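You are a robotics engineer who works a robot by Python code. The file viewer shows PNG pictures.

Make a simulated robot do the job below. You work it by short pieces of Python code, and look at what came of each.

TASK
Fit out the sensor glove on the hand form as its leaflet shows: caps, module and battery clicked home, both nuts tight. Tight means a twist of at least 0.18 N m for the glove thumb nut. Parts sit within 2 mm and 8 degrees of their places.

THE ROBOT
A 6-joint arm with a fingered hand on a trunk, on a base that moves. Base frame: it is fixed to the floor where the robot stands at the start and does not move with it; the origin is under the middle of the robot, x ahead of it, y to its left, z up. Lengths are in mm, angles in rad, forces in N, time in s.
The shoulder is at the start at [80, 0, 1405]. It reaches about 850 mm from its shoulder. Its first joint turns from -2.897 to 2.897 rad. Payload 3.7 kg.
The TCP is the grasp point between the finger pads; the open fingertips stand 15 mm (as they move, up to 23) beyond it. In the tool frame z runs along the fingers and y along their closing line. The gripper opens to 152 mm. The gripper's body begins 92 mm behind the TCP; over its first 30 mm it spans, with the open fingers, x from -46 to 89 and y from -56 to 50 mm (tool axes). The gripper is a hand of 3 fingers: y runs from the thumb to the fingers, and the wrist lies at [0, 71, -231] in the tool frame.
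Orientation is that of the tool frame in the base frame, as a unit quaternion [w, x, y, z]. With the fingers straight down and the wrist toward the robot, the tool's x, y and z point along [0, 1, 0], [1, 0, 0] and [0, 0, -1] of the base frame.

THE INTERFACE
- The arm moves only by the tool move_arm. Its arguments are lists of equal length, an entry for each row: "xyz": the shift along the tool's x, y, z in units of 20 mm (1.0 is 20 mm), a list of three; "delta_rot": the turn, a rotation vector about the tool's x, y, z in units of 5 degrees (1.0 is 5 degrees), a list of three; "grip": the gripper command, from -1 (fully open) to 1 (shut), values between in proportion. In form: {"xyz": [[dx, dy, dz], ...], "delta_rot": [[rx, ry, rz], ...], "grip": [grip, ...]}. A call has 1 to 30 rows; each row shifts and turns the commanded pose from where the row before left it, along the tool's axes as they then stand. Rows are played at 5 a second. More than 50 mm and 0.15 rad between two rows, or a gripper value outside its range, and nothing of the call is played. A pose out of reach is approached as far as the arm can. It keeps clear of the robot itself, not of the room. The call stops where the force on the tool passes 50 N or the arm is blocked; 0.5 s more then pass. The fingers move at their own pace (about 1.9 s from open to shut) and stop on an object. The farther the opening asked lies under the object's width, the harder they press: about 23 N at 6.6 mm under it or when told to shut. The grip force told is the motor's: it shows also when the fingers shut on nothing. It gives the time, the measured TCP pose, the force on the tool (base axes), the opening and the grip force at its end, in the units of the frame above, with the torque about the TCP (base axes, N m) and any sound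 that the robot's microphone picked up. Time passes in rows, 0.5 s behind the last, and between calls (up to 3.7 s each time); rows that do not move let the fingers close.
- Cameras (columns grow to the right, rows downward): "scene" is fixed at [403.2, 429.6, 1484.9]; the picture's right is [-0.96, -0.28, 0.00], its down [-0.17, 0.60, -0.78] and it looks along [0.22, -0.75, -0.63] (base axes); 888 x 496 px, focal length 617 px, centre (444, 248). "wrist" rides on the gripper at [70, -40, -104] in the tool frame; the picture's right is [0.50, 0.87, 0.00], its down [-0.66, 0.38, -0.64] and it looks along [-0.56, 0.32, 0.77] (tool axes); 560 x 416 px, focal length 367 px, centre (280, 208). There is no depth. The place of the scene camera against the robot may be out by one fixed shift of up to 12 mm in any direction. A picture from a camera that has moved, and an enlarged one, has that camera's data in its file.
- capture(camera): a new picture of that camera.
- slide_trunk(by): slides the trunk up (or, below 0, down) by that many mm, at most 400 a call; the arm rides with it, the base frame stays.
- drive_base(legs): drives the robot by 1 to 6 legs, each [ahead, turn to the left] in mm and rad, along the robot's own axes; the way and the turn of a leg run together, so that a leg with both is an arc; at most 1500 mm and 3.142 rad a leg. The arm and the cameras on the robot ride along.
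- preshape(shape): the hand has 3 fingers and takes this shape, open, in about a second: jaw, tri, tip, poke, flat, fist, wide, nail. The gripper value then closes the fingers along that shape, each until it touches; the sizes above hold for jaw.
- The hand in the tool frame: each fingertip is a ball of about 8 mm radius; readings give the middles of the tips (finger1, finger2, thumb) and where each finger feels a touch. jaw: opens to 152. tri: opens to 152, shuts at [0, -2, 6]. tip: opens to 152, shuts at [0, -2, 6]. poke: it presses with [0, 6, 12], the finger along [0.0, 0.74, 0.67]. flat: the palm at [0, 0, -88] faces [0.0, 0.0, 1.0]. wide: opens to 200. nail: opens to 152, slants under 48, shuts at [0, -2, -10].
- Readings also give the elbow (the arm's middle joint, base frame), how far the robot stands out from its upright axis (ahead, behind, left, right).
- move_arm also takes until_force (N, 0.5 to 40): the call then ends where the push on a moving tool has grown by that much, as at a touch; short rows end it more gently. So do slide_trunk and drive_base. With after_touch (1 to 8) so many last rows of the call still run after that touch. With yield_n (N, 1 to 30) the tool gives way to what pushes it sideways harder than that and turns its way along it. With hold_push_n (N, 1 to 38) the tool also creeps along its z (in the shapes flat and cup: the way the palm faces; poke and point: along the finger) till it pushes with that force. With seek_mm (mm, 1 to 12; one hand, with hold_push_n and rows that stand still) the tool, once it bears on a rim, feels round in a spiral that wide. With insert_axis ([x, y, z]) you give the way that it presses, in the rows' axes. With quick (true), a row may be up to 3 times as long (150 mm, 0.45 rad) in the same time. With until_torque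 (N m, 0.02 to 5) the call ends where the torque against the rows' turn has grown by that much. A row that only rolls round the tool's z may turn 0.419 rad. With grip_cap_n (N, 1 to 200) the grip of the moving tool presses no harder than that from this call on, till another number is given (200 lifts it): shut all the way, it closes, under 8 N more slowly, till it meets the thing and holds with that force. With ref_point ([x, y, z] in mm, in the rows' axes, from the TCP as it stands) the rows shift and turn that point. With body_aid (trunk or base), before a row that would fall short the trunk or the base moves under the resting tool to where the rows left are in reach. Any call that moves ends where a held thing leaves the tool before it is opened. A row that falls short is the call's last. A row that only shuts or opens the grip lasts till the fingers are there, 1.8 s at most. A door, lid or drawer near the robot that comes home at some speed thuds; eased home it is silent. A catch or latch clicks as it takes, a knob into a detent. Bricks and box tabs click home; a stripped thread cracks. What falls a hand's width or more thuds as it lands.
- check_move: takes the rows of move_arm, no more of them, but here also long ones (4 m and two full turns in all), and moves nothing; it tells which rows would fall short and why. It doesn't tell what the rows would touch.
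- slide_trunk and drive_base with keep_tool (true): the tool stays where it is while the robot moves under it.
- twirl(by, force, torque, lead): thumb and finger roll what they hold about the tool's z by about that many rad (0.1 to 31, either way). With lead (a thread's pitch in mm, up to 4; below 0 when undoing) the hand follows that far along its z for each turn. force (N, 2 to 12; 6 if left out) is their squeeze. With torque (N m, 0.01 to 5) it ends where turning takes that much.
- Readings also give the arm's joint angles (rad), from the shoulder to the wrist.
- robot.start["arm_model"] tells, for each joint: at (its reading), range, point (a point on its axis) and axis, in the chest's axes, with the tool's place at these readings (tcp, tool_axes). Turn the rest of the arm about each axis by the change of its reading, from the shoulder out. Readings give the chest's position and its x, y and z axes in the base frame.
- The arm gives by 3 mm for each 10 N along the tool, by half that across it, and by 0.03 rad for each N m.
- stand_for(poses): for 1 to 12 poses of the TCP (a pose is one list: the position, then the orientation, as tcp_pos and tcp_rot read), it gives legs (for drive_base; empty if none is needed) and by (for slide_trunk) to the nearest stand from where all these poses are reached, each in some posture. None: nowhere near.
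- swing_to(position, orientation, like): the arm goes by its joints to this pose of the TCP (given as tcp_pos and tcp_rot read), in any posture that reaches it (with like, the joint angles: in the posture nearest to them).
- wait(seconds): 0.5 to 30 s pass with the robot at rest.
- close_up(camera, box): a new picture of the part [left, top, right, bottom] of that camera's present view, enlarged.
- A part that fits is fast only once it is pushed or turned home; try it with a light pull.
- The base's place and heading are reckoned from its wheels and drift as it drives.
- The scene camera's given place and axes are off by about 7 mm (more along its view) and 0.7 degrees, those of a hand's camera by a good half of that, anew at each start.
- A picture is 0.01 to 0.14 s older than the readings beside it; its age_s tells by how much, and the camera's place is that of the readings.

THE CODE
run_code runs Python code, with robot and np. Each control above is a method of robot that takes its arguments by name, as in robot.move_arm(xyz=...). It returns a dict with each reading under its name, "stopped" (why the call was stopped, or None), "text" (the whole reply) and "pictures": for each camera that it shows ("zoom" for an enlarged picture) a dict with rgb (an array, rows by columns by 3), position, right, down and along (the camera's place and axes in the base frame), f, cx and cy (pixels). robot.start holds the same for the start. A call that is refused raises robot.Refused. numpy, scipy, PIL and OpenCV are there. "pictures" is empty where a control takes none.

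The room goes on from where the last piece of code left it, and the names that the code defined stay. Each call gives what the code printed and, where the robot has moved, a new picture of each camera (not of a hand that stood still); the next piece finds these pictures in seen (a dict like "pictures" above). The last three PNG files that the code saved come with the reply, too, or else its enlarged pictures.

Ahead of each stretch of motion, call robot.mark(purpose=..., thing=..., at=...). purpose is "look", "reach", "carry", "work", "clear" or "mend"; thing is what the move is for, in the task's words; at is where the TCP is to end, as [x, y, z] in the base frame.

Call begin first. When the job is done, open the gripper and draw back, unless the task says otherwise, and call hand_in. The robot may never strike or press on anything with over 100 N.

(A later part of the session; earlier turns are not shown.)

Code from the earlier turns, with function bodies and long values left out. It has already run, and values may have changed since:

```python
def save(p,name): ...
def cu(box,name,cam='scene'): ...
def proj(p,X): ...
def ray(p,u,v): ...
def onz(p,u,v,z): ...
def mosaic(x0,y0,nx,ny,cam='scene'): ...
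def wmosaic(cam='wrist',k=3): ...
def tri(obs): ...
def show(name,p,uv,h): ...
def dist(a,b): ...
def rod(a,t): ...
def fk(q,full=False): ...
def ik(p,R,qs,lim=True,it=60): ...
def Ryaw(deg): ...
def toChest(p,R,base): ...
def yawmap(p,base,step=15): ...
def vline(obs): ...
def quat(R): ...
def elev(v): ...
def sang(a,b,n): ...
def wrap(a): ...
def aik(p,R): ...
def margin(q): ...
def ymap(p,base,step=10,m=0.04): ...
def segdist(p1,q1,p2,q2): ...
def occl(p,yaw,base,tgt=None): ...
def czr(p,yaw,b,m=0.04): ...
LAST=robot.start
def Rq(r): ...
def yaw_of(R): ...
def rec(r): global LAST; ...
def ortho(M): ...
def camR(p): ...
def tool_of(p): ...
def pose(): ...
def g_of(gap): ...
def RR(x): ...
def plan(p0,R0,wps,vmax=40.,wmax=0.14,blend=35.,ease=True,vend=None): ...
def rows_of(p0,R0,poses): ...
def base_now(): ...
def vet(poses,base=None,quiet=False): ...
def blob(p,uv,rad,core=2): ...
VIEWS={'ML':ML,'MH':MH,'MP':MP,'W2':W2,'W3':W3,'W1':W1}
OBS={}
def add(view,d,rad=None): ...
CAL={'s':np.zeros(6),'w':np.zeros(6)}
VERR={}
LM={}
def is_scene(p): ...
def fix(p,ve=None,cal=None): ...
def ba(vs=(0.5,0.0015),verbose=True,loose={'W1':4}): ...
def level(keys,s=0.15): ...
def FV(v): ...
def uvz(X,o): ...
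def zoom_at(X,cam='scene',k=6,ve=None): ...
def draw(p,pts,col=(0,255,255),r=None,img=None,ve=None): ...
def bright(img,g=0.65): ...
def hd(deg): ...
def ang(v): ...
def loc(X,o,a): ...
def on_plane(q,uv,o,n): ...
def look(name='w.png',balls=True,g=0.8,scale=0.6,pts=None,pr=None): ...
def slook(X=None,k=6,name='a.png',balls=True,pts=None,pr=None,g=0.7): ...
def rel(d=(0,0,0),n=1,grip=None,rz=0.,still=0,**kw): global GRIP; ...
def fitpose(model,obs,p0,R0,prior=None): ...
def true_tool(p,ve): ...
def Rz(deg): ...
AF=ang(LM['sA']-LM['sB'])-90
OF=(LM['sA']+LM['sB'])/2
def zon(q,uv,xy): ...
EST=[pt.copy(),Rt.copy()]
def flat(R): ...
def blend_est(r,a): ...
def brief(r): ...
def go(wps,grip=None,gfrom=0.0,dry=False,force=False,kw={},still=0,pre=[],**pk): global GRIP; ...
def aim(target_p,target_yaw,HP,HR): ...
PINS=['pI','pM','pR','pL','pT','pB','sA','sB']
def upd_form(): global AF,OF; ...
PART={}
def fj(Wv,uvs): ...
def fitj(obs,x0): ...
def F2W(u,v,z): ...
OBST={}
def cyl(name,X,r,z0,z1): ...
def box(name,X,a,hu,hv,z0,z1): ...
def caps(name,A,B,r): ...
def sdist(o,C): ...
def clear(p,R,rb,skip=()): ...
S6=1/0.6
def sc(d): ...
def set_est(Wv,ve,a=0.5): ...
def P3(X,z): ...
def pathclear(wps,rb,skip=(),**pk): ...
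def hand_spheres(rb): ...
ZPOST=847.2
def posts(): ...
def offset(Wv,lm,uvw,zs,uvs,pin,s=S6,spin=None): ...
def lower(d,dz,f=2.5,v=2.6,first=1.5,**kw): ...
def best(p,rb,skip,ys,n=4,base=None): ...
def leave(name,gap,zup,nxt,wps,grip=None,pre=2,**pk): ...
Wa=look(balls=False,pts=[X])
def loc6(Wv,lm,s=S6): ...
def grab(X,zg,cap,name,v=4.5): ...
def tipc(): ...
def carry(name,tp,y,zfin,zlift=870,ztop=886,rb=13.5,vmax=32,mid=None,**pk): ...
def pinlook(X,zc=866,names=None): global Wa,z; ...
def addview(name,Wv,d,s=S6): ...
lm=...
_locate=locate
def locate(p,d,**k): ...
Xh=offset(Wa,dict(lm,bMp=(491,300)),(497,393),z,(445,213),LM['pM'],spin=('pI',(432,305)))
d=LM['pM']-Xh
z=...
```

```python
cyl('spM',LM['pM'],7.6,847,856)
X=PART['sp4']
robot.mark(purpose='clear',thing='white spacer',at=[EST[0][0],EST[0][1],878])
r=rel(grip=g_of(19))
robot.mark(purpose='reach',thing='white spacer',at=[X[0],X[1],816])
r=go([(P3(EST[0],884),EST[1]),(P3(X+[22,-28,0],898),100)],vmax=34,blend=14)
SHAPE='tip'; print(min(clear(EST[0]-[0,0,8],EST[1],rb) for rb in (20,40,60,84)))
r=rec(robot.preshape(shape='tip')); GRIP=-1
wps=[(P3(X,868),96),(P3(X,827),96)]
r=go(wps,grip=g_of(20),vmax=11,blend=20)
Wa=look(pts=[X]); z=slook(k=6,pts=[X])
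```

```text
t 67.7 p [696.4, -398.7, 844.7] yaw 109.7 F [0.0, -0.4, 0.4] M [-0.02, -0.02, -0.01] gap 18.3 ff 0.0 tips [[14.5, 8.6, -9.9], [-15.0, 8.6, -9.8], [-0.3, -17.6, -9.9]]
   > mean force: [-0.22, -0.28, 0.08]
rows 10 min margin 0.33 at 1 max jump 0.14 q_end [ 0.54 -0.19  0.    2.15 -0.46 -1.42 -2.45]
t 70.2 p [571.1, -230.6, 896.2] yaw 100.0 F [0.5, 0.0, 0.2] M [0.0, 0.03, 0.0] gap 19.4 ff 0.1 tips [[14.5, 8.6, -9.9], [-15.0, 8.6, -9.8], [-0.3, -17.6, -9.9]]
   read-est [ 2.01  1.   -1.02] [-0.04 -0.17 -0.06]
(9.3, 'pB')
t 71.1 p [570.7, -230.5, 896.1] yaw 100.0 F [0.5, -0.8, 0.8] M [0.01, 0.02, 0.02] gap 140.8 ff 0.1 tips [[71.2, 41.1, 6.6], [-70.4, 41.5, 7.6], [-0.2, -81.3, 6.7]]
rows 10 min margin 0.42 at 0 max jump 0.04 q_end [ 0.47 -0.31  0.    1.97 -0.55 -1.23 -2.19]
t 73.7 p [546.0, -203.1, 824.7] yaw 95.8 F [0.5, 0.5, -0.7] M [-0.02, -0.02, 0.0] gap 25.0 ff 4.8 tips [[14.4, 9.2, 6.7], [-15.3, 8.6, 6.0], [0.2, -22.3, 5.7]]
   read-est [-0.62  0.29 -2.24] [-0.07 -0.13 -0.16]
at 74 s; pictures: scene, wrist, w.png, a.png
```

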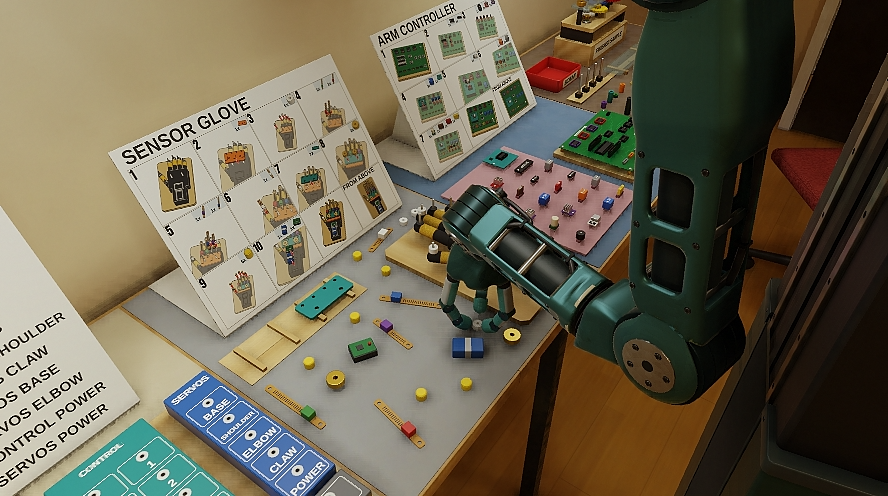

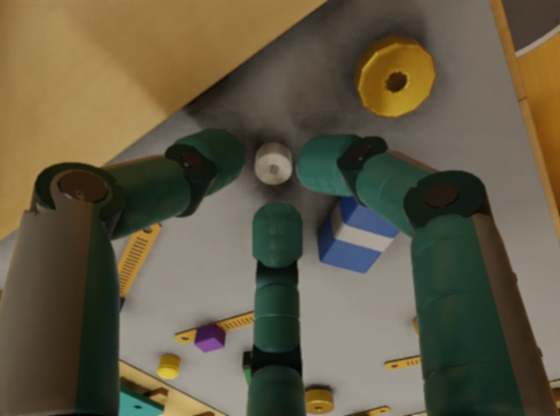

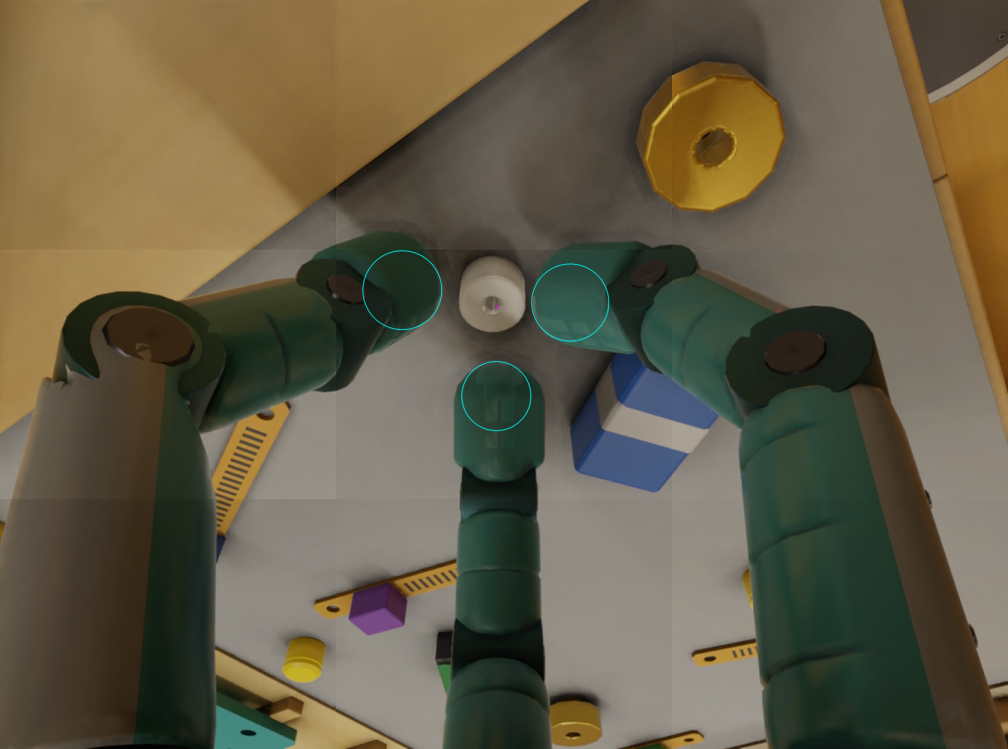

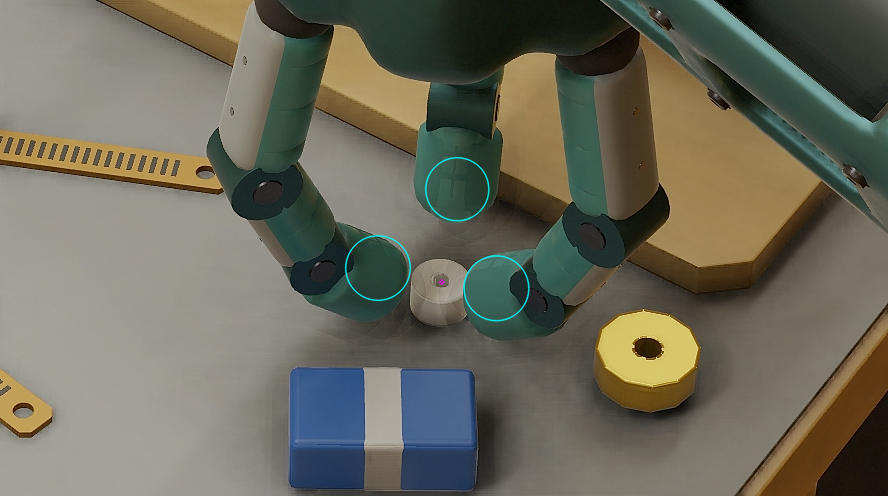

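```python
ve=loc6(Wa,dict(sp4=(492,305),n2=(714,147),uN=(332,608),rF=(710,658),n1=(575,734),tA=(248,733)))
X=PART['sp4']=LM['sp4']
robot.mark(purpose='reach',thing='white spacer',at=[X[0],X[1],814.5])
R=flat(EST[1])
r=go([(P3(X,822),R),(P3(X,817),R)],vmax=4,ease=False,blend=1,kw=dict(until_force=3))
r=go([(P3(X,812.5),R)],vmax=1.2,ease=False,kw=dict(until_force=2))
r=rel(grip=1,still=1,grip_cap_n=5)
Wa=look(); z=slook(k=6)
```

```text
locate worst px 2.4
tool [ 546.83 -202.94  825.36] yaw 95.86 [0.18 0.03] | est was [ 0.01 -0.59  0.75] 95.94 [ 0.05 -0.03]
rows 3 min margin 0.61 at 0 max jump 0.01 q_end [ 0.47 -0.3   0.    1.93 -0.56 -1.2  -2.17]
t 74.7 p [546.2, -203.4, 817.1] yaw 95.8 F [-0.4, 0.6, 0.3] M [0.0, 0.01, -0.02] gap 18.3 ff 0.1 tips [[14.4, 9.2, 6.7], [-15.3, 8.6, 6.0], [-0.8, -18.0, 6.4]]
   read-est [-0.58  0.76 -0.25] [-0.02 -0.12  0.  ]
rows 4 min margin 0.64 at 0 max jump 0.00 q_end [ 0.47 -0.3   0.    1.91 -0.57 -1.18 -2.16]
t 75.9 p [545.7, -203.7, 815.1] yaw 95.8 F [0.7, -0.3, 2.0] M [0.04, 0.05, -0.01] gap 18.3 ff 0.1 tips [[14.4, 9.2, 6.7], [-15.3, 8.6, 6.0], [-0.8, -18.0, 6.4]]
   > stopped in row 4: the force on the tool changed by as much as was asked; the commanded pose now lies on the row's line, as far along as the tool got
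   read-est [-1.74  0.56 -0.03] [-0.07 -0.11 -0.01]
t 76.8 p [545.8, -203.8, 814.8] yaw 95.8 F [-1.3, -0.5, 1.1] M [0.0, -0.02, -0.02] gap 10.3 ff 5.0 tips [[12.6, 7.4, 6.4], [-10.8, 7.4, 5.8], [-0.4, -14.5, 6.3]]
   > mean force: [-0.04, 0.13, 1.22]
   > touch: [[7.7, 1.9, 7.2], [-7.3, 2.0, 6.9], [0.3, -8.1, 8.0]]
at 77 s; pictures: scene, wrist, w.png, a.png
```

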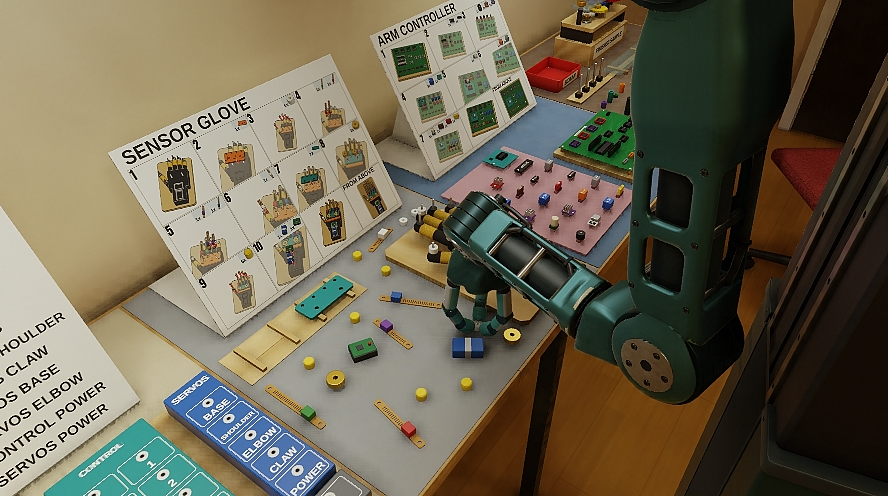

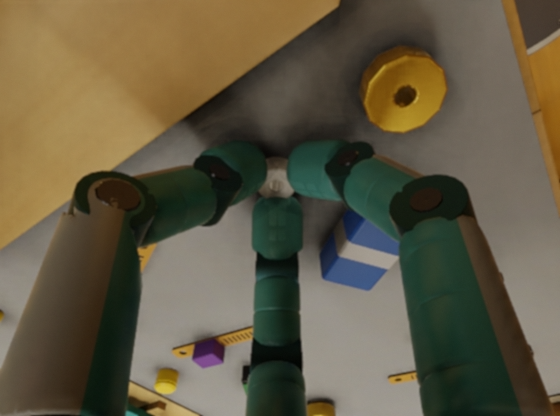

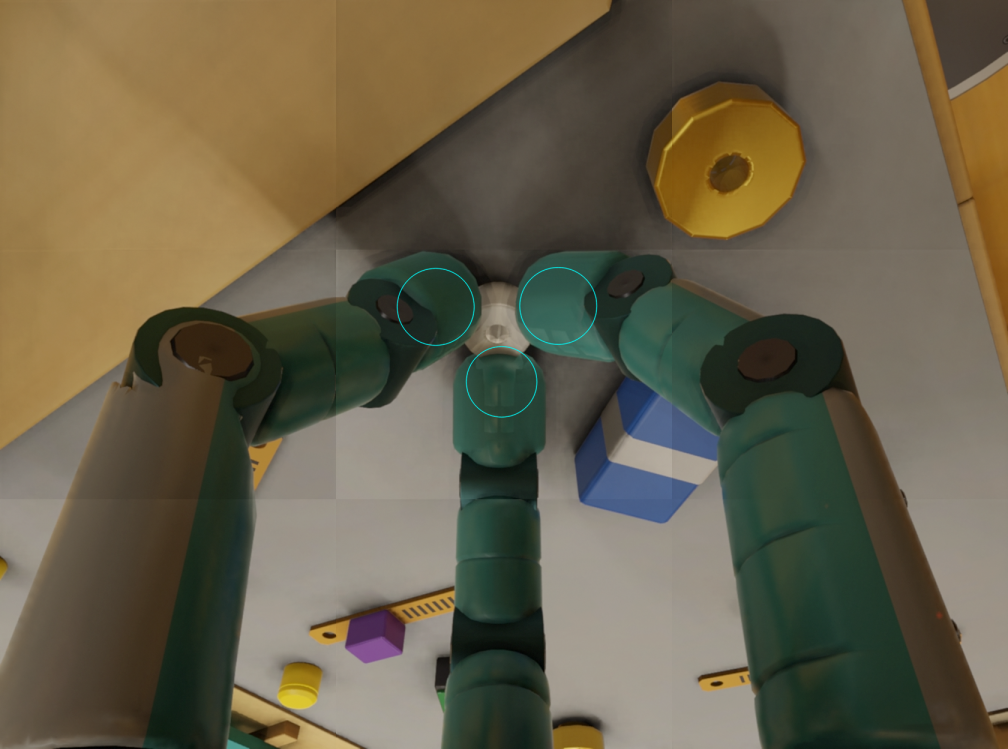

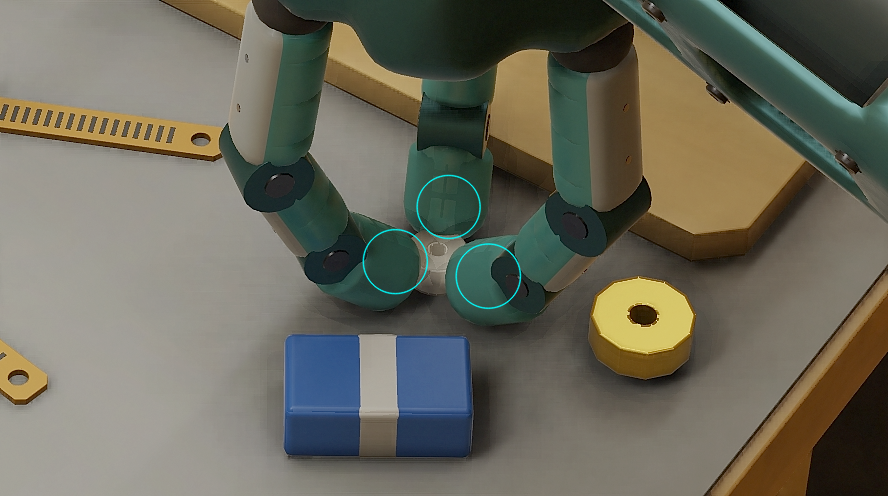

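```python
robot.mark(purpose='carry',thing='white spacer',at=[LM['pR'][0],LM['pR'][1],864])
r=go([(P3(EST[0],832),95)],vmax=5)
Wa=look(); z=slook(k=6)
```

```text
rows 6 min margin 0.58 at 5 max jump 0.02 q_end [ 0.47 -0.3   0.    1.99 -0.56 -1.25 -2.18]
t 78.4 p [546.2, -202.5, 832.6] yaw 95.4 F [0.0, -0.1, -0.5] M [0.0, 0.01, -0.01] gap 10.4 ff 4.7 tips [[10.9, 6.7, 5.6], [-10.8, 7.4, 5.8], [0.4, -12.7, 5.8]]
   > touch: [[6.7, 2.4, 5.5], [-6.2, 2.1, 6.8], [-0.1, -7.8, 8.4]]
   read-est [-0.58  0.95  0.76] [-0.1  -0.12  0.39]
at 78 s; pictures: scene, wrist, w.png, a.png
```

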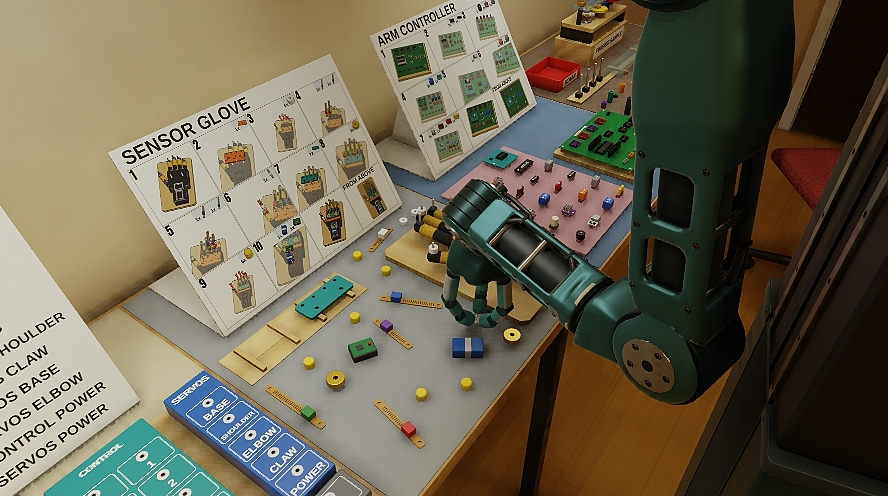

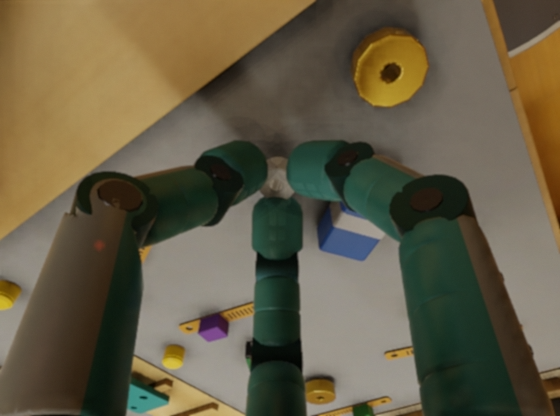

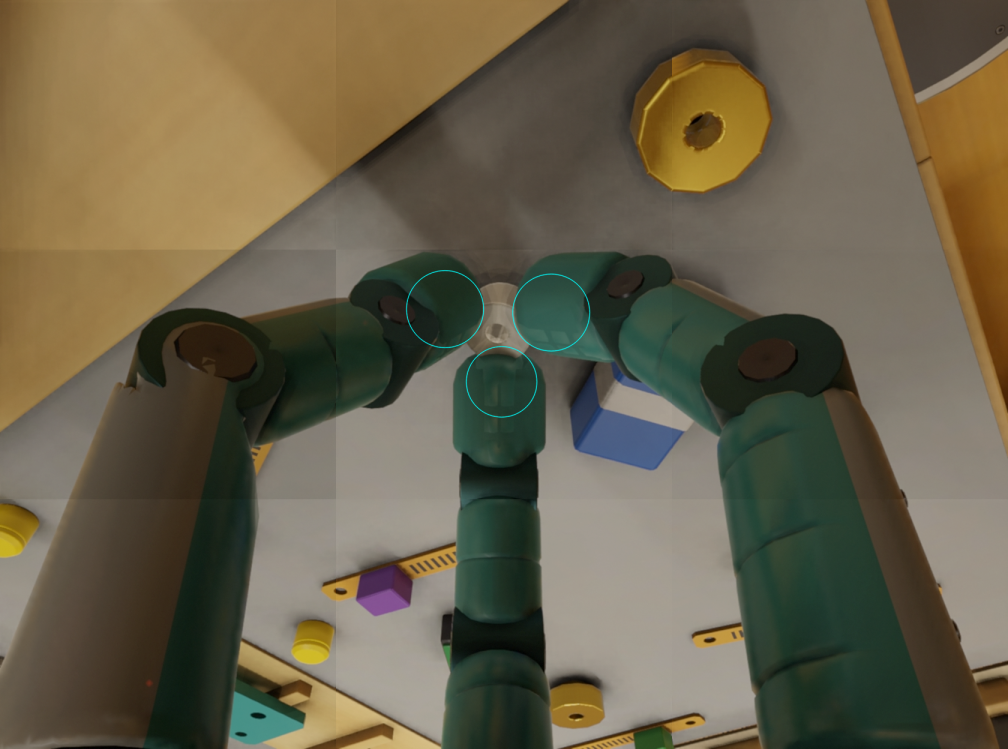

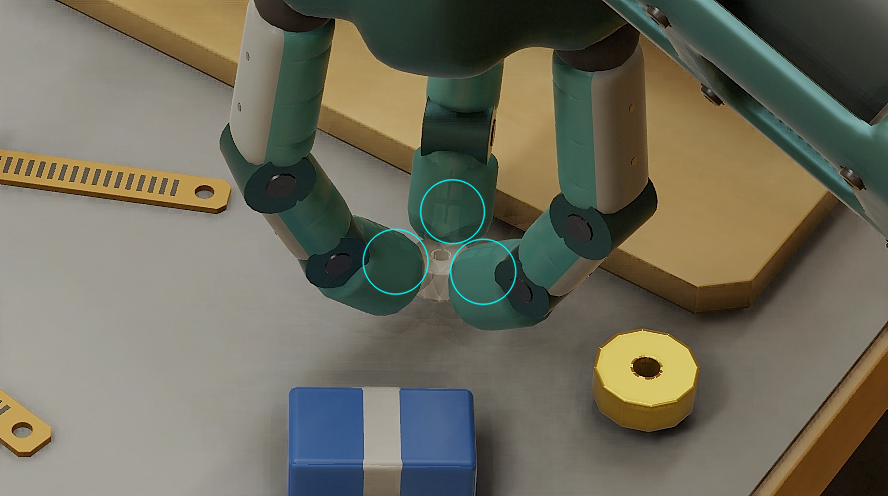

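```python
OBST.pop('sp4')
ve=loc6(Wa,dict(n2=(703,130),uN=(340,591),rF=(709,640),n1=(576,716),tA=(258,715),gN=(689,721)))
pt,Rt=true_tool(Wa,ve); Xh,e=tri([(fix(Wa,ve),np.array([497,332])*S6),(fix(z),(440,256))]); HP=Rt.T@(Xh-pt); print(HP,e)
X=LM['pR']; y=68
r=carry('white spacer',P3(X,878.2)-Ryaw(y)@HP,y,864,zlift=882,ztop=902,vmax=28)
pinlook(X)
```

```text
locate worst px 2.3
tool [ 546.8  -202.8   833.04] yaw 95.43 [0.21 0.05] | est was [ 0.41 -1.25 -0.96] 95.04 [ 0.01 -0.01]
[-0.74  0.25  7.91] [np.float64(0.13642598605684814), np.float64(0.13642598605664297)]
path (10.2, 'pR', 78)
rows 14 min margin 0.42 at 2 max jump 0.16 q_end [ 0.67  0.53  0.    1.14 -0.65 -1.39 -1.94]
t 80.3 p [594.8, -282.7, 896.9] yaw 85.4 F [-0.3, -0.2, -0.1] M [-0.02, -0.05, 0.01] gap 0.3 ff 0.0 tips [[7.9, 5.3, 6.8], [-8.0, 5.3, 6.9], [0.1, -9.5, 5.9]]
   > stopped in row 8: the held thing left the tool; the commanded pose is now the measured one
   read-est [-0.99 -0.72 -0.54] [ 0.43  0.37 -0.77]
at 80 s; pictures: scene, wrist, w.png, a.png
```

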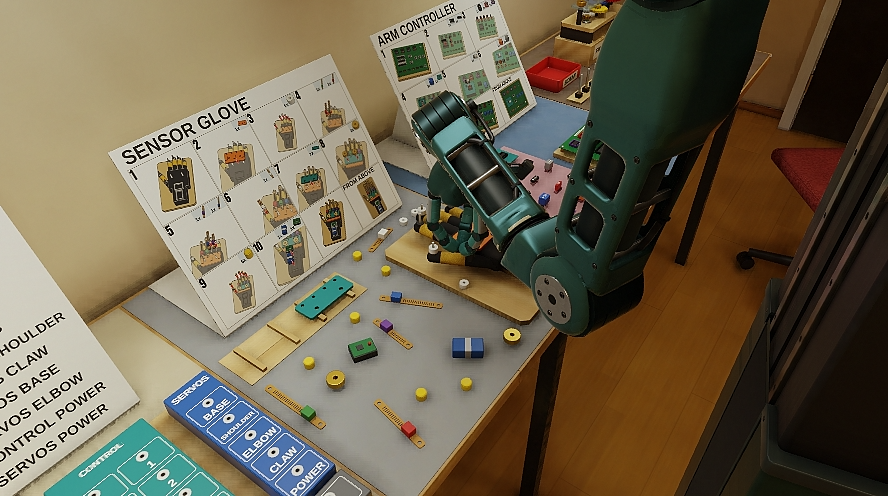

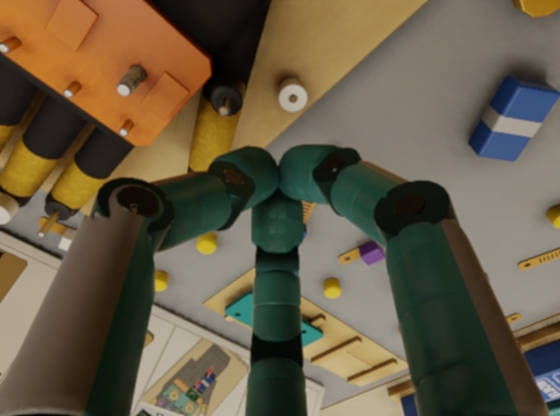

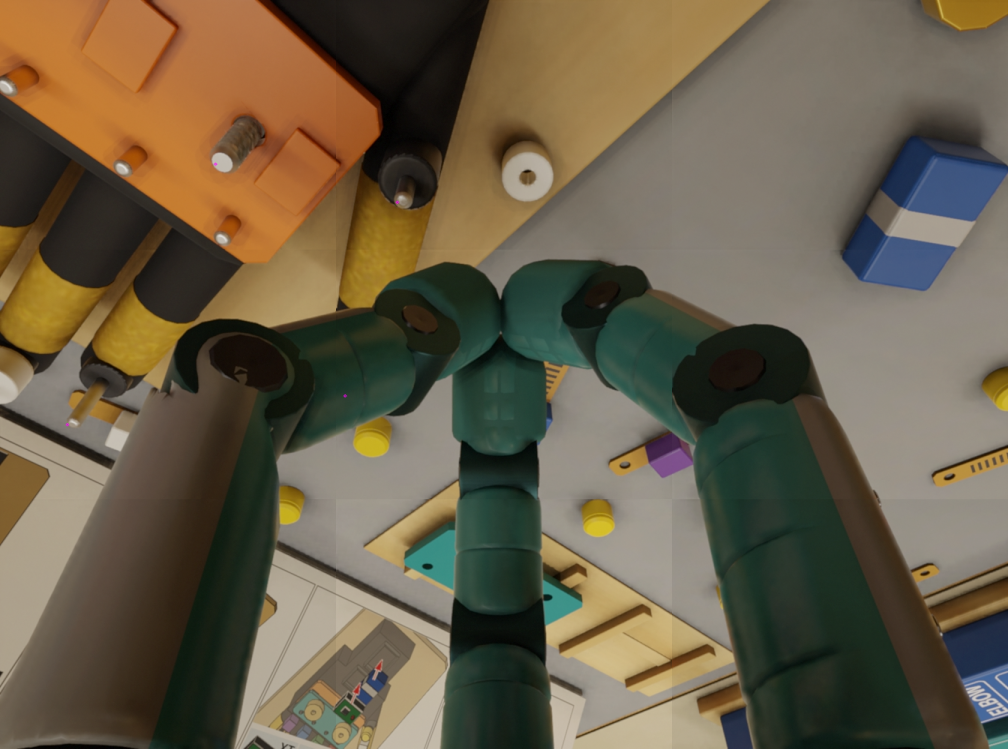

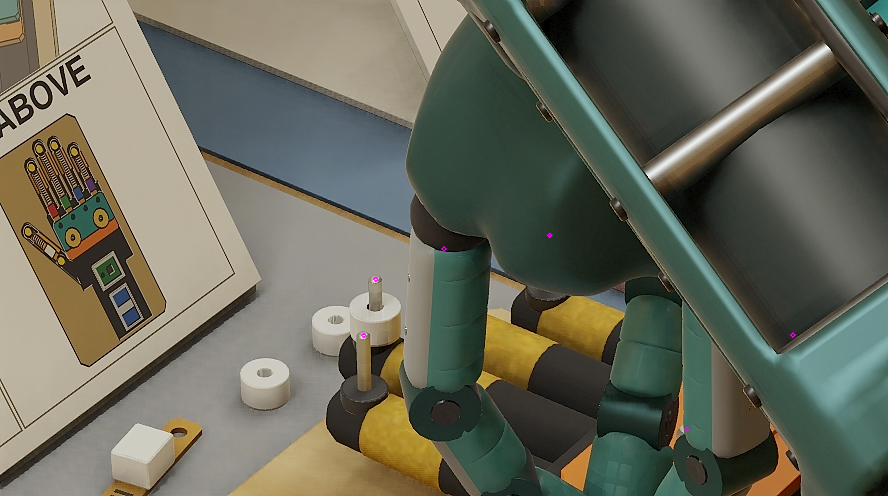

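```python
ve=loc6(Wa,dict(sA=(222,163),pB=(403,201),pI=(73,423),uN=(625,464),rF=(949,477),t4=(427,566),tA=(547,597),l2=(315,585),bc2=(363,546)))
z=slook(k=6,balls=False,X=np.array([590,-270,820.]))
X=onz(fix(Wa,ve),527*S6,177*S6,819.2); print(X,loc(X,OF,AF)); PART['sp4']=X
q=fix(Wa,ve)
for k,uv in dict(q3=(6,87),q2=(122,168),q1=(222,239)).items(): print(k,loc(onz(q,*(np.array(uv)*S6),865.7),OF,AF))
print('thumb side',[loc(onz(q,*(np.array(uv)*S6),834),OF,AF) for uv in [(423,250),(440,180),(470,75),(490,0)]])
for SHAPE,zp in (('nail',810.3),('tip',826)):
    print(SHAPE,best(P3(X,zp),17,('board',),range(0,260,4),8))
```

```text
locate worst px 2.0
tool [ 595.95 -282.4   895.68] yaw 85.43 [-0.14  0.59] | est was [-0.21  0.85  0.61] 85.87 [-0.11  0.18]
[ 587.66 -276.46  819.2 ] [-26.98  91.14 819.2 ]
q3 [ 20.27 -11.36 865.7 ]
q2 [ 20.22  12.26 865.7 ]
q1 [ 20.43  36.15 865.7 ]
thumb side [array([  5.37,  80.71, 834.  ]), array([-13.97,  70.16, 834.  ]), array([-39.1 ,  57.65, 834.  ]), array([-54.06,  49.85, 834.  ])]
nail [(112, -12.9, 'oplate'), (232, -12.9, 'oplate'), (116, -13.0, 'fT'), (236, -13.0, 'fT'), (108, -13.3, 'oplate'), (228, -13.3, 'oplate'), (36, -13.5, 'palm'), (156, -13.5, 'palm')]
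tip [(36, -6.1, 'fT'), (156, -6.1, 'fT'), (40, -7.7, 'fT'), (160, -7.7, 'fT'), (32, -8.0, 'fT'), (152, -8.0, 'fT'), (44, -9.5, 'fT'), (164, -9.5, 'fT')]
at 80 s; pictures: a.png
```

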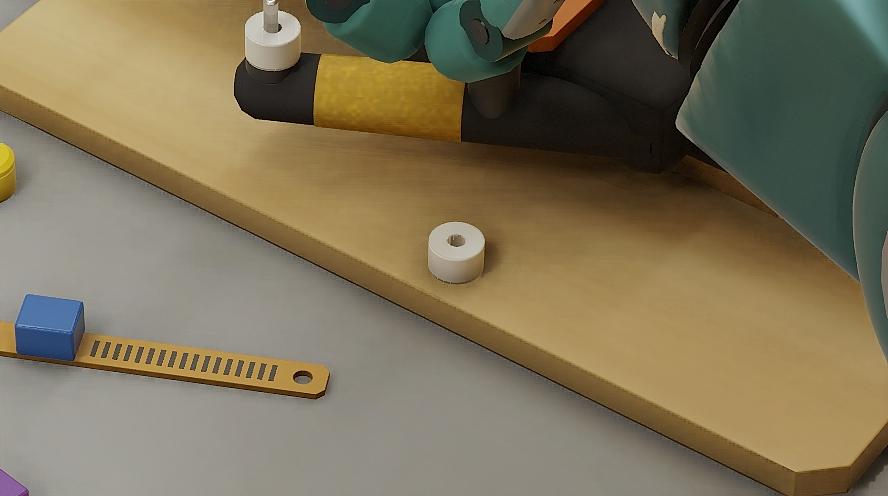

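```python
q2=FV('W2'); q1=FV('W1')
print('gray edge',[loc(onz(q2,*uv,800),OF,AF) for uv in [(526,300),(529,640),(536,1020)]])
print('blue edge',[loc(onz(q2,*uv,800),OF,AF) for uv in [(508,300),(518,640),(526,1020)]])
print('pink',loc(tri([(q2,(472,654)),(FV('MH'),(575,66))])[0],OF,AF),[loc(onz(q2,*uv,806),OF,AF) for uv in [(472,654),(440,100),(140,615)]])
print('leaf2',[loc(onz(q2,*uv,802),OF,AF) for uv in [(364,728),(140,700)]],'stand',loc(onz(q2,410,1028,800),OF,AF))
print('leaf1 corner',loc(onz(q2,679,767,802),OF,AF), loc(onz(FV('MH'),345,118,802),OF,AF))
print('board right',[loc(onz(q2,*uv,810.7),OF,AF) for uv in [(604,598),(640,628),(620,200)]])
caps('fT',F2W(-50,41.5,833.5),[*LM['pT'][:2],833.5],10)
box('pink',F2W(-15,-195,0),AF,150,100,800,807)
_sd=sdist
def sdist(o,C):
    if o[0]=='leaf2':
        u=(C-OF)@hd(AF); v=(C-OF)@hd(AF+90); c,s_=np.cos(0.52),np.sin(0.52)
        n=-(u-o[1])*c+(C[:,2]-802)*s_
        return np.linalg.norm(np.c_[np.maximum(n,0),np.maximum(v-o[2],0)],axis=1)
    return _sd(o,C)
def Rt_(yaw,tilt,az):
    """tool with its top leaning by tilt toward azimuth az"""
    return rod(hd(az+90),np.radians(tilt))@Ryaw(yaw)
SHAPE='tip'; X=PART['sp4']
for tilt in (0,6,10,14):
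    o=[]
    for y in range(24,60,4):
        R=Rt_(y,tilt,AF+110); p=P3(X,821.5+tilt*0.2)-R@[0,0,6]
        o.append((y,)+clear(p,R,16.5,('board',))+(round(margin(aik(*toChest(p,R,base_now()))),2),))
    print(tilt,sorted(o,key=lambda t:-t[1])[:3])
SHAPE='nail'
for u,v in [(-70,90),(-80,88),(-90,88),(-100,88),(-90,92)]: print(u,v,best(F2W(u,v,809.5),17,('board',),range(30,130,4),3))
```

```text
gray edge [array([ 41.75, -85.38, 800.  ]), array([155.21, -85.83, 800.  ]), array([380.25, -85.13, 800.  ])]
blue edge [array([ 42.51, -89.82, 800.  ]), array([155.8 , -89.25, 800.  ]), array([381.02, -89.5 , 800.  ])]
pink [ 160.2  -102.58  803.66] [array([ 158.61, -102.01,  806.  ]), array([  -4.17, -101.93,  806.  ]), array([ 159.74, -200.31,  806.  ])]
leaf2 [array([ 202.29, -140.31,  802.  ]), array([ 201.51, -211.44,  802.  ])] stand [ 396.83 -140.82  800.  ]
leaf1 corner [203.26 -34.87 802.  ] [203.09 -37.13 802.  ]
board right [array([125.31, -61.61, 810.7 ]), array([135.02, -50.63, 810.7 ]), array([  9.08, -61.76, 810.7 ])]
0 [(36, -3.5, 'fT', np.float64(0.19)), (40, -4.1, 'fT', np.float64(0.23)), (32, -5.4, 'fT', np.float64(0.15))]
6 [(36, -1.4, 'fT', np.float64(0.21)), (40, -1.8, 'fT', np.float64(0.25)), (32, -3.2, 'fT', np.float64(0.17))]
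10 [(36, -0.1, 'fT', np.float64(0.22)), (40, -0.2, 'fT', np.float64(0.26)), (32, -1.7, 'fT', np.float64(0.18))]
14 [(36, 1.2, 'fT', np.float64(0.23)), (40, 1.1, 'fT', np.float64(0.26)), (32, -0.4, 'fT', np.float64(0.19))]
-70 90 [(34, 1.1, 'cuff'), (30, 0.8, 'postpB'), (38, -1.2, 'cuff')]
-80 88 [(30, -0.4, 'postpB'), (34, -0.9, 'cuff'), (38, -3.2, 'cuff')]
-90 88 [(30, 1.7, 'cuff'), (34, -0.9, 'cuff'), (38, -3.2, 'cuff')]
-100 88 [(30, 1.7, 'cuff'), (34, -0.9, 'cuff'), (38, -3.2, 'cuff')]
-90 92 [(30, 5.7, 'cuff'), (34, 3.1, 'cuff'), (38, 0.8, 'cuff')]
at 80 s; pictures: none, as the robot has not moved
```

```python
box('pink',F2W(9.5,-202,0),AF,150,100,800,806); OBST['leaf2']=('leaf2',202.0,-140.0)
box('pinkparts',F2W(-30,-200,0),AF,145,80,800,835)
box('board',F2W(-8,21.8,0),AF,142.5,83.4,800,810.7)
B1=base_now(); B1=(B1[0],B1[1],B1[2],1340)
SHAPE='nail'
for v in (-55,-62,-70,-76,-100,-110):
    for u in (160,166,172,180,190):
        b=best(F2W(u,v,800),17.5,('sp1','sp2'),range(130,260,3),1,base=B1); print((u,v),b[0] if b else None,end=' ')
    print()
SHAPE='tip'
for k in ('sp1','sp2'):
    print(k,loc(LM[k],OF,AF),best(P3(LM[k],816),17,(k,),range(130,260,2),3,base=B1),best(P3(LM[k],816),17,('sp1','sp2'),range(130,260,2),3,base=B1))
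for y in (144,150,156): print(y,[(v,)+clear(F2W(166,v,816),Ryaw(y),15,('sp1','sp2')) for v in range(10,-80,-10)])
SHAPE='nail'
for u,v in [(-70,91),(-80,91),(-90,91),(-100,91),(-110,91)]: print(u,v,best(F2W(u,v,809.5),17,('board',),range(130,260,3),3))
```

```text
(160, -55) (148, 3.3, 'board') (166, -55) (148, 8.1, 'board') (172, -55) (145, 9.9, 'pink') (180, -55) (142, 10.8, 'leaflet') (190, -55) (139, 1.2, 'leaflet') 
(160, -62) (139, 5.4, 'board') (166, -62) (136, 7.9, 'pink') (172, -62) (136, 7.9, 'pink') (180, -62) (136, 7.9, 'pink') (190, -62) None 
(160, -70) (133, 2.3, 'pink') (166, -70) (133, 2.3, 'pink') (172, -70) (133, 2.3, 'pink') (180, -70) (133, 2.3, 'pink') (190, -70) None 
(160, -76) (133, -3.6, 'pink') (166, -76) (133, -3.6, 'pink') (172, -76) (133, -3.6, 'pink') (180, -76) None (190, -76) None 
(160, -100) (130, -10.9, 'pinkparts') (166, -100) None (172, -100) None (180, -100) None (190, -100) None 
(160, -110) None (166, -110) None (172, -110) None (180, -110) None (190, -110) None 
sp1 [164.89 -27.93 808.08] [(158, 0.3, 'leaflet'), (164, 0.3, 'leaflet'), (156, 0.2, 'sp2')] [(144, 1.4, 'leaflet'), (146, 1.2, 'leaflet'), (142, 1.0, 'board')]
sp2 [165.58   7.12 808.12] [(142, 1.1, 'leaflet'), (144, 0.8, 'leaflet'), (146, 0.6, 'leaflet')] [(180, 1.2, 'leaflet'), (142, 1.1, 'leaflet'), (178, 0.9, 'leaflet')]
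144 [(10, 1.7, 'strip_white'), (0, 2.1, 'leaflet'), (-10, 2.1, 'leaflet'), (-20, 2.1, 'leaflet'), (-30, 2.1, 'leaflet'), (-40, 3.7, 'board'), (-50, 5.1, 'board'), (-60, 10.5, 'board'), (-70, 7.5, 'pink')]
150 [(10, 1.4, 'leaflet'), (0, 1.4, 'leaflet'), (-10, 1.4, 'leaflet'), (-20, 1.4, 'leaflet'), (-30, 1.4, 'leaflet'), (-40, 3.7, 'leaflet'), (-50, 7.4, 'board'), (-60, 12.8, 'board'), (-70, 6.0, 'pink')]
156 [(10, 1.0, 'leaflet'), (0, 1.0, 'leaflet'), (-10, 1.0, 'leaflet'), (-20, 1.0, 'leaflet'), (-30, 1.0, 'leaflet'), (-40, 1.9, 'leaflet'), (-50, 8.0, 'leaflet'), (-60, 11.1, 'board'), (-70, 4.7, 'pink')]
-70 91 [(151, 2.6, 'fT'), (154, 2.1, 'cuff'), (157, 0.4, 'cuff')]
-80 91 [(151, 3.3, 'postpB'), (154, 2.1, 'cuff'), (148, 0.6, 'postpB')]
-90 91 [(148, 6.0, 'postpB'), (145, 4.5, 'postpB'), (151, 4.0, 'cuff')]
-100 91 [(142, 8.8, 'fT'), (145, 8.2, 'cuff'), (139, 7.0, 'fT')]
-110 91 [(139, 9.2, 'palm'), (142, 8.2, 'n2'), (145, 6.9, 'n2')]
at 80 s; pictures: none, as the robot has not moved
```

```python
SHAPE='tip'
def fromChest(p,R,base):
    Rz_=rod([0,0,1],base[2]); return Rz_@p+[base[0],base[1],base[3]],Rz_@R
def swingcheck(p,R,rb):
    b=base_now(); qa=np.array(LAST['joint angles']); qb=aik(*toChest(p,R,b)); print(qa,qb,'margin',margin(qb))
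    out=[]
    for t in np.linspace(0,1,25):
        pp,RR_=fromChest(*fk(qa+(qb-qa)*t),b); out.append((clear(pp,RR_,rb),pp.round(0).tolist()))
    print(min(out)); print([o[1] for o in out[::4]]); return qb
X=PART['sp4']; RG4=Rt_(157,5,AF+110); PG4=P3(X,821.2)-RG4@[0,0,6]
print(clear(PG4,RG4,16.7,('board',)),margin(aik(*toChest(PG4,RG4,base_now()))))
qb=swingcheck(P3(PG4+[0,6,0],890),RG4,9)
for u in (-40,-55,-70,-85,-100):
    p=P3(F2W(u,91,0),821.2)-RG4@[0,0,6]; print(u,clear(p,RG4,15,('board',)),round(margin(aik(*toChest(p,RG4,base_now()))),2))
```

```text
(-1.5, 'fT') 0.5199505607855741
[ 0.58  0.01  0.    1.94 -0.55 -1.52 -2.28] [ 0.82 -0.14  0.    2.05  0.31 -1.24  2.58] margin 0.41934918863509374
((14.1, 'pB'), [577.0, -291.0, 892.0])
[[595.0, -280.0, 895.0], [673.0, -294.0, 913.0], [701.0, -340.0, 958.0], [667.0, -388.0, 983.0], [604.0, -397.0, 963.0], [568.0, -350.0, 916.0], [588.0, -270.0, 890.0]]
-40 (1.1, 'palm') 0.56
-55 (1.4, 'palm') 0.6
-70 (10.1, 'palm') 0.65
-85 (17.8, 'cuff') 0.64
-100 (17.8, 'cuff') 0.61
at 80 s; pictures: none, as the robot has not moved
```

```python
def swing(p,R):
    qb=aik(*toChest(p,R,base_now()))
    r=rec(robot.swing_to(position=[float(x) for x in p],orientation=[float(x) for x in quat(R)],like=[float(x) for x in qb]))
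    EST[0],EST[1]=np.array(p,float),R.copy(); blend_est(r,0.4); print(r['joint angles'],r['chest position']); return r
robot.mark(purpose='mend',thing='white spacer',at=[float(x) for x in PG4])
r=swing(P3(PG4+[0,6,0],890),RG4)
r=go([(P3(PG4+[0,3,0],862),RG4),(P3(PG4+[0,1,0],PG4[2]+12),RG4)],grip=g_of(18),vmax=16,blend=10)
Wa=look(pts=[X,LM['pB'],LM['pT']]); z=slook(k=6,pts=[X])
```

```text
t 86.3 p [587.9, -269.7, 890.8] yaw 157.0 F [0.5, 0.4, 0.0] M [0.0, 0.01, -0.05] gap 0.0 ff 5.3 tips [[11.3, 6.6, 9.3], [-11.6, 5.3, 9.7], [-0.1, 5.7, 0.5]]
   read-est [0.43 0.68 0.46] [ 0.05  0.12 -0.04]
[0.817, -0.147, 0.0, 2.061, 0.307, -1.244, 2.585] [298.9, -18.4, 1404.1]
rows 6 min margin 0.43 at 0 max jump 0.05 q_end [ 0.83 -0.15  0.    1.88  0.35 -1.06  2.5 ]
t 88.2 p [585.6, -273.4, 838.6] yaw 157.1 F [0.2, -0.2, 0.6] M [0.0, -0.05, 0.03] gap 16.9 ff 0.1 tips [[14.8, 9.8, 5.8], [-13.7, 8.0, 6.2], [0.3, -17.0, 6.7]]
   read-est [-1.2   1.53 -0.86] [0.05 0.14 0.04]
at 88 s; pictures: scene, wrist, w.png, a.png
```

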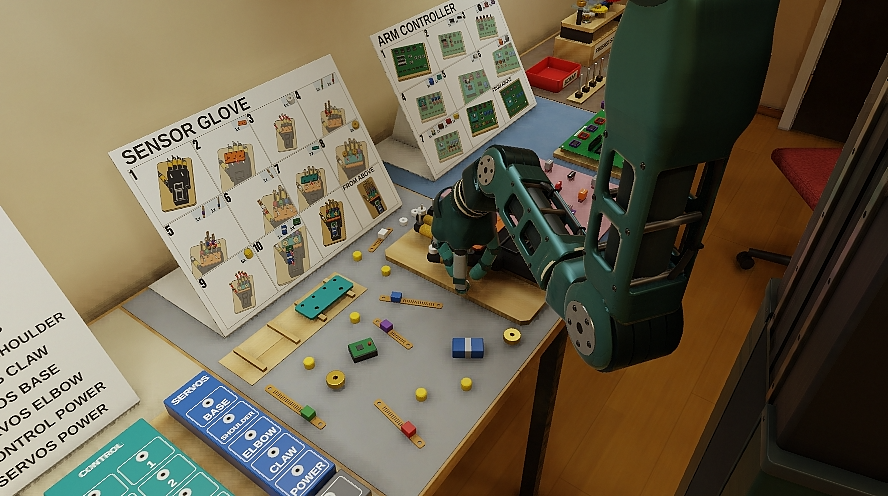

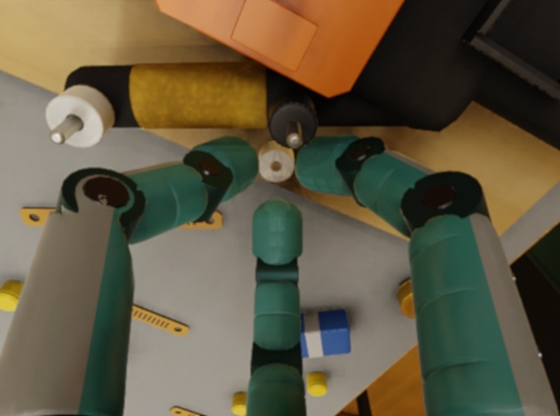

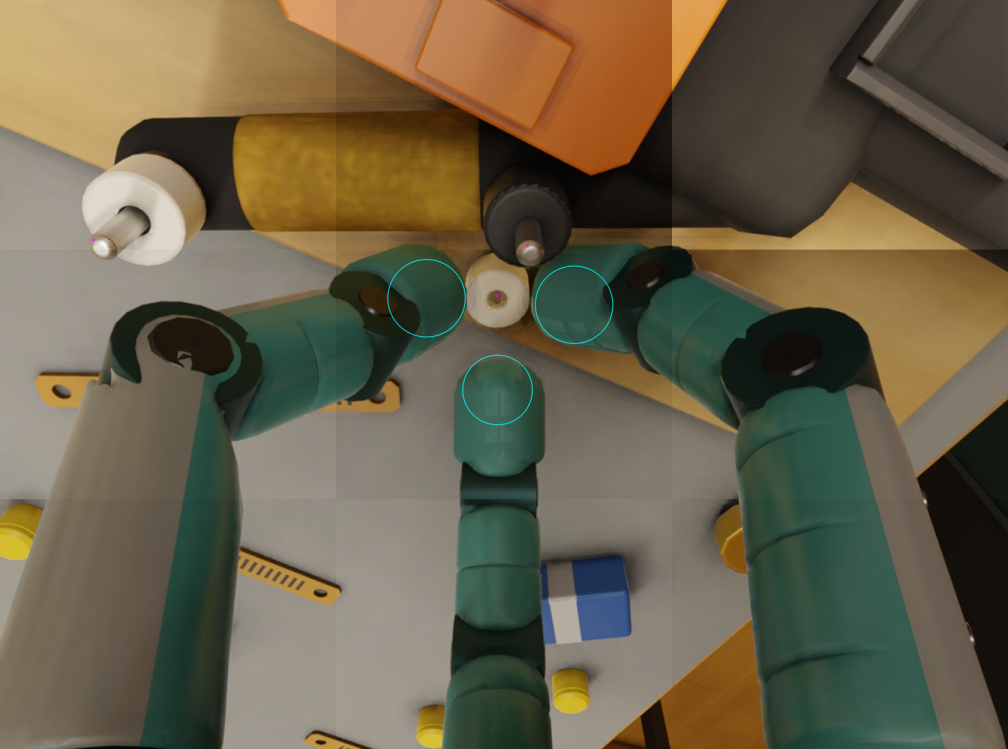

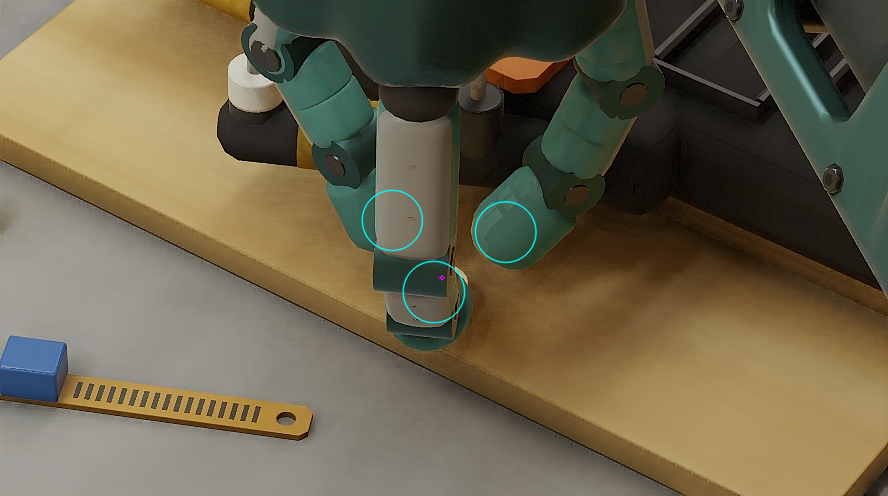

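```python
lm=dict(pT=(102,246),pB=(530,252),bN=(61,391),bF=(377,397),uF=(320,593),k2=(832,72))
addview('W21',Wa,lm); ba(verbose=False); upd_form(); posts(); print(CAL['w'][:3],VERR['W21'][:3])
ve=loc6(Wa,lm)
X=onz(fix(Wa,ve),497*S6,298*S6,819.2); print(X,PART['sp4'])
PG4=P3(X,821.2)-EST[1]@[0,0,6]
r=go([(P3(PG4,PG4[2]+8),EST[1]),(P3(PG4,PG4[2]-2),EST[1])],vmax=1.8,ease=False,blend=1,kw=dict(until_force=1.5))
Wa=look(); z=slook(k=6)
```

```text
[ 1.03 -0.78 -5.91] [ 0.14 -0.33  0.56]
locate worst px 1.0
tool [ 587.46 -273.74  838.61] yaw 156.96 [-0.13 -4.86] | est was [ 0.07 -1.04  0.48] 157.08 [ 0.05 -4.99]
[ 587.56 -276.4   819.2 ] [ 587.66 -276.46  819.2 ]
rows 8 min margin 0.50 at 0 max jump 0.01 q_end [ 0.84 -0.15  0.    1.82  0.36 -1.02  2.48]
t 90.5 p [586.4, -276.5, 826.9] yaw 157.0 F [0.1, 0.8, 0.3] M [-0.01, -0.01, 0.0] gap 17.4 ff 0.0 tips [[14.8, 8.6, 5.6], [-14.7, 8.8, 6.4], [0.3, -17.0, 6.7]]
   > touch: [[36.9, 12.6, -7.3], -, -]
   > stopped in row 8: the force on the tool changed by as much as was asked; the commanded pose now lies on the row's line, as far along as the tool got
   read-est [-0.77 -0.75  0.  ] [-0.08  0.03  0.03]
at 91 s; pictures: scene, wrist, w.png, a.png
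```

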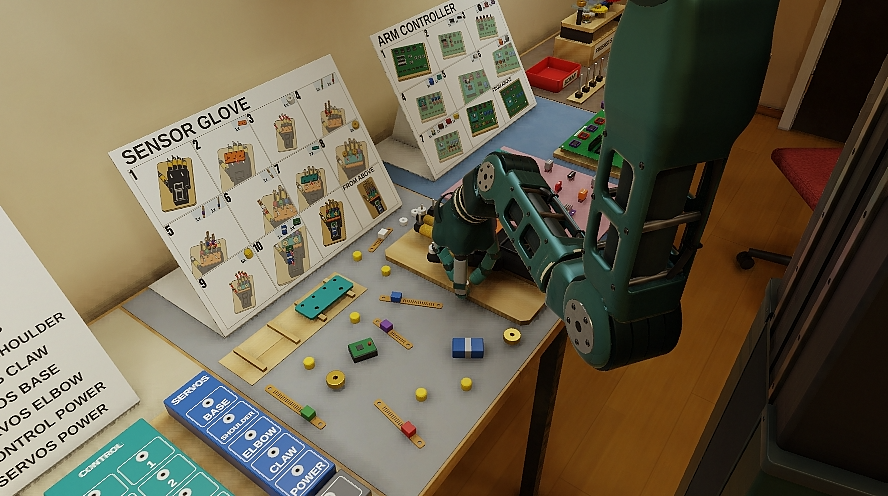

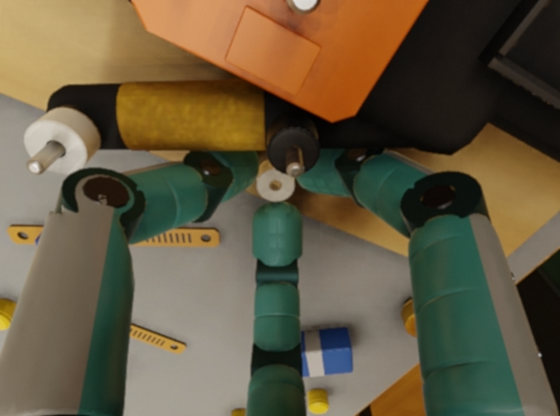

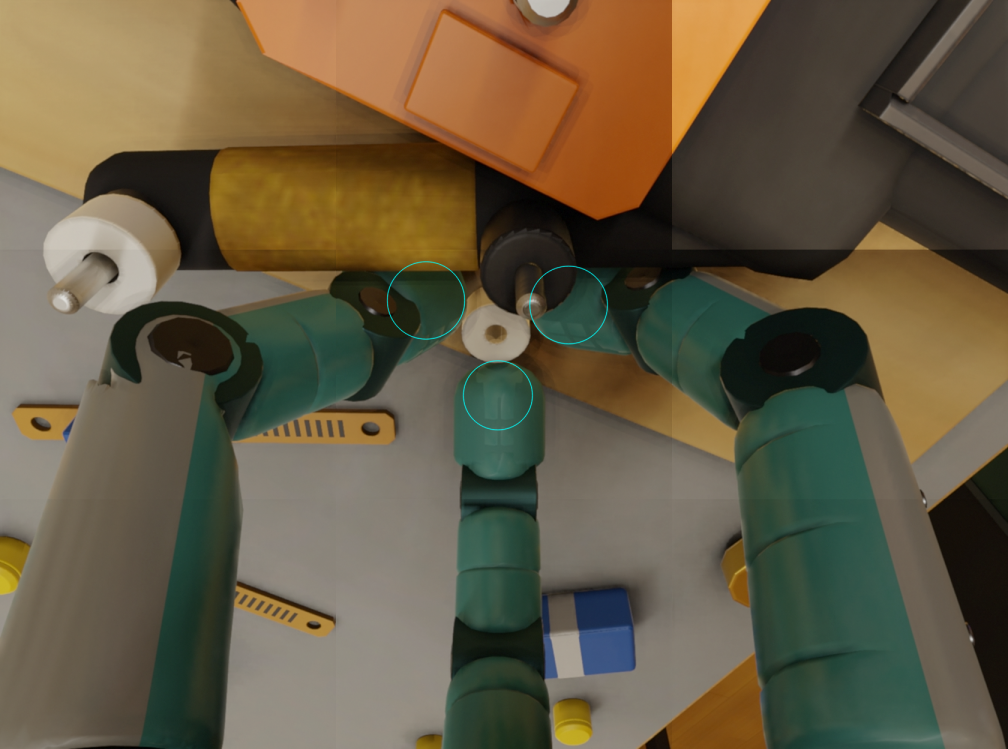

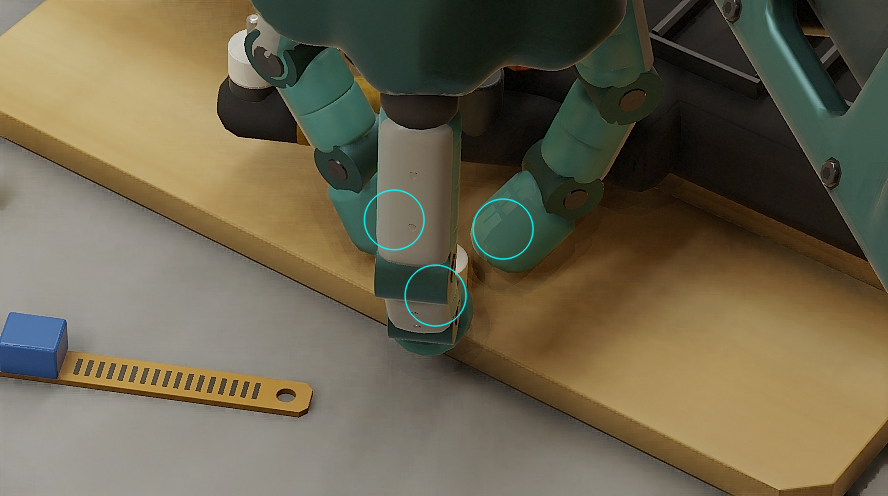

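```python
R=EST[1]; p0=EST[0].copy(); u0,v0,_=loc(X,OF,AF)
p1=p0-4*hd(AF)+1.5*hd(AF+90); p2=p0+(-98-u0)*hd(AF)+(92-v0)*hd(AF+90)
robot.mark(purpose='mend',thing='white spacer',at=[float(x) for x in p2])
r=go([(p1,R),(p2,R)],grip=g_of(14),vmax=8,blend=2,kw=dict(until_force=5))
Wa=look(balls=False); z=slook(k=6,balls=False)
```

```text
rows 11 min margin 0.52 at 0 max jump 0.03 q_end [ 1.05 -0.31  0.    1.96  0.49 -1.09  2.25]
t 93.9 p [519.8, -254.1, 827.3] yaw 157.0 F [0.2, 0.9, -0.7] M [0.02, 0.02, 0.0] gap 12.7 ff 0.0 tips [[12.6, 7.4, 6.4], [-14.6, 7.6, 6.9], [-0.4, -15.5, 6.0]]
   read-est [ 0.56 -1.94  0.3 ] [-0.08 -0.11 -0.  ]
at 94 s; pictures: scene, wrist, w.png, a.png
```

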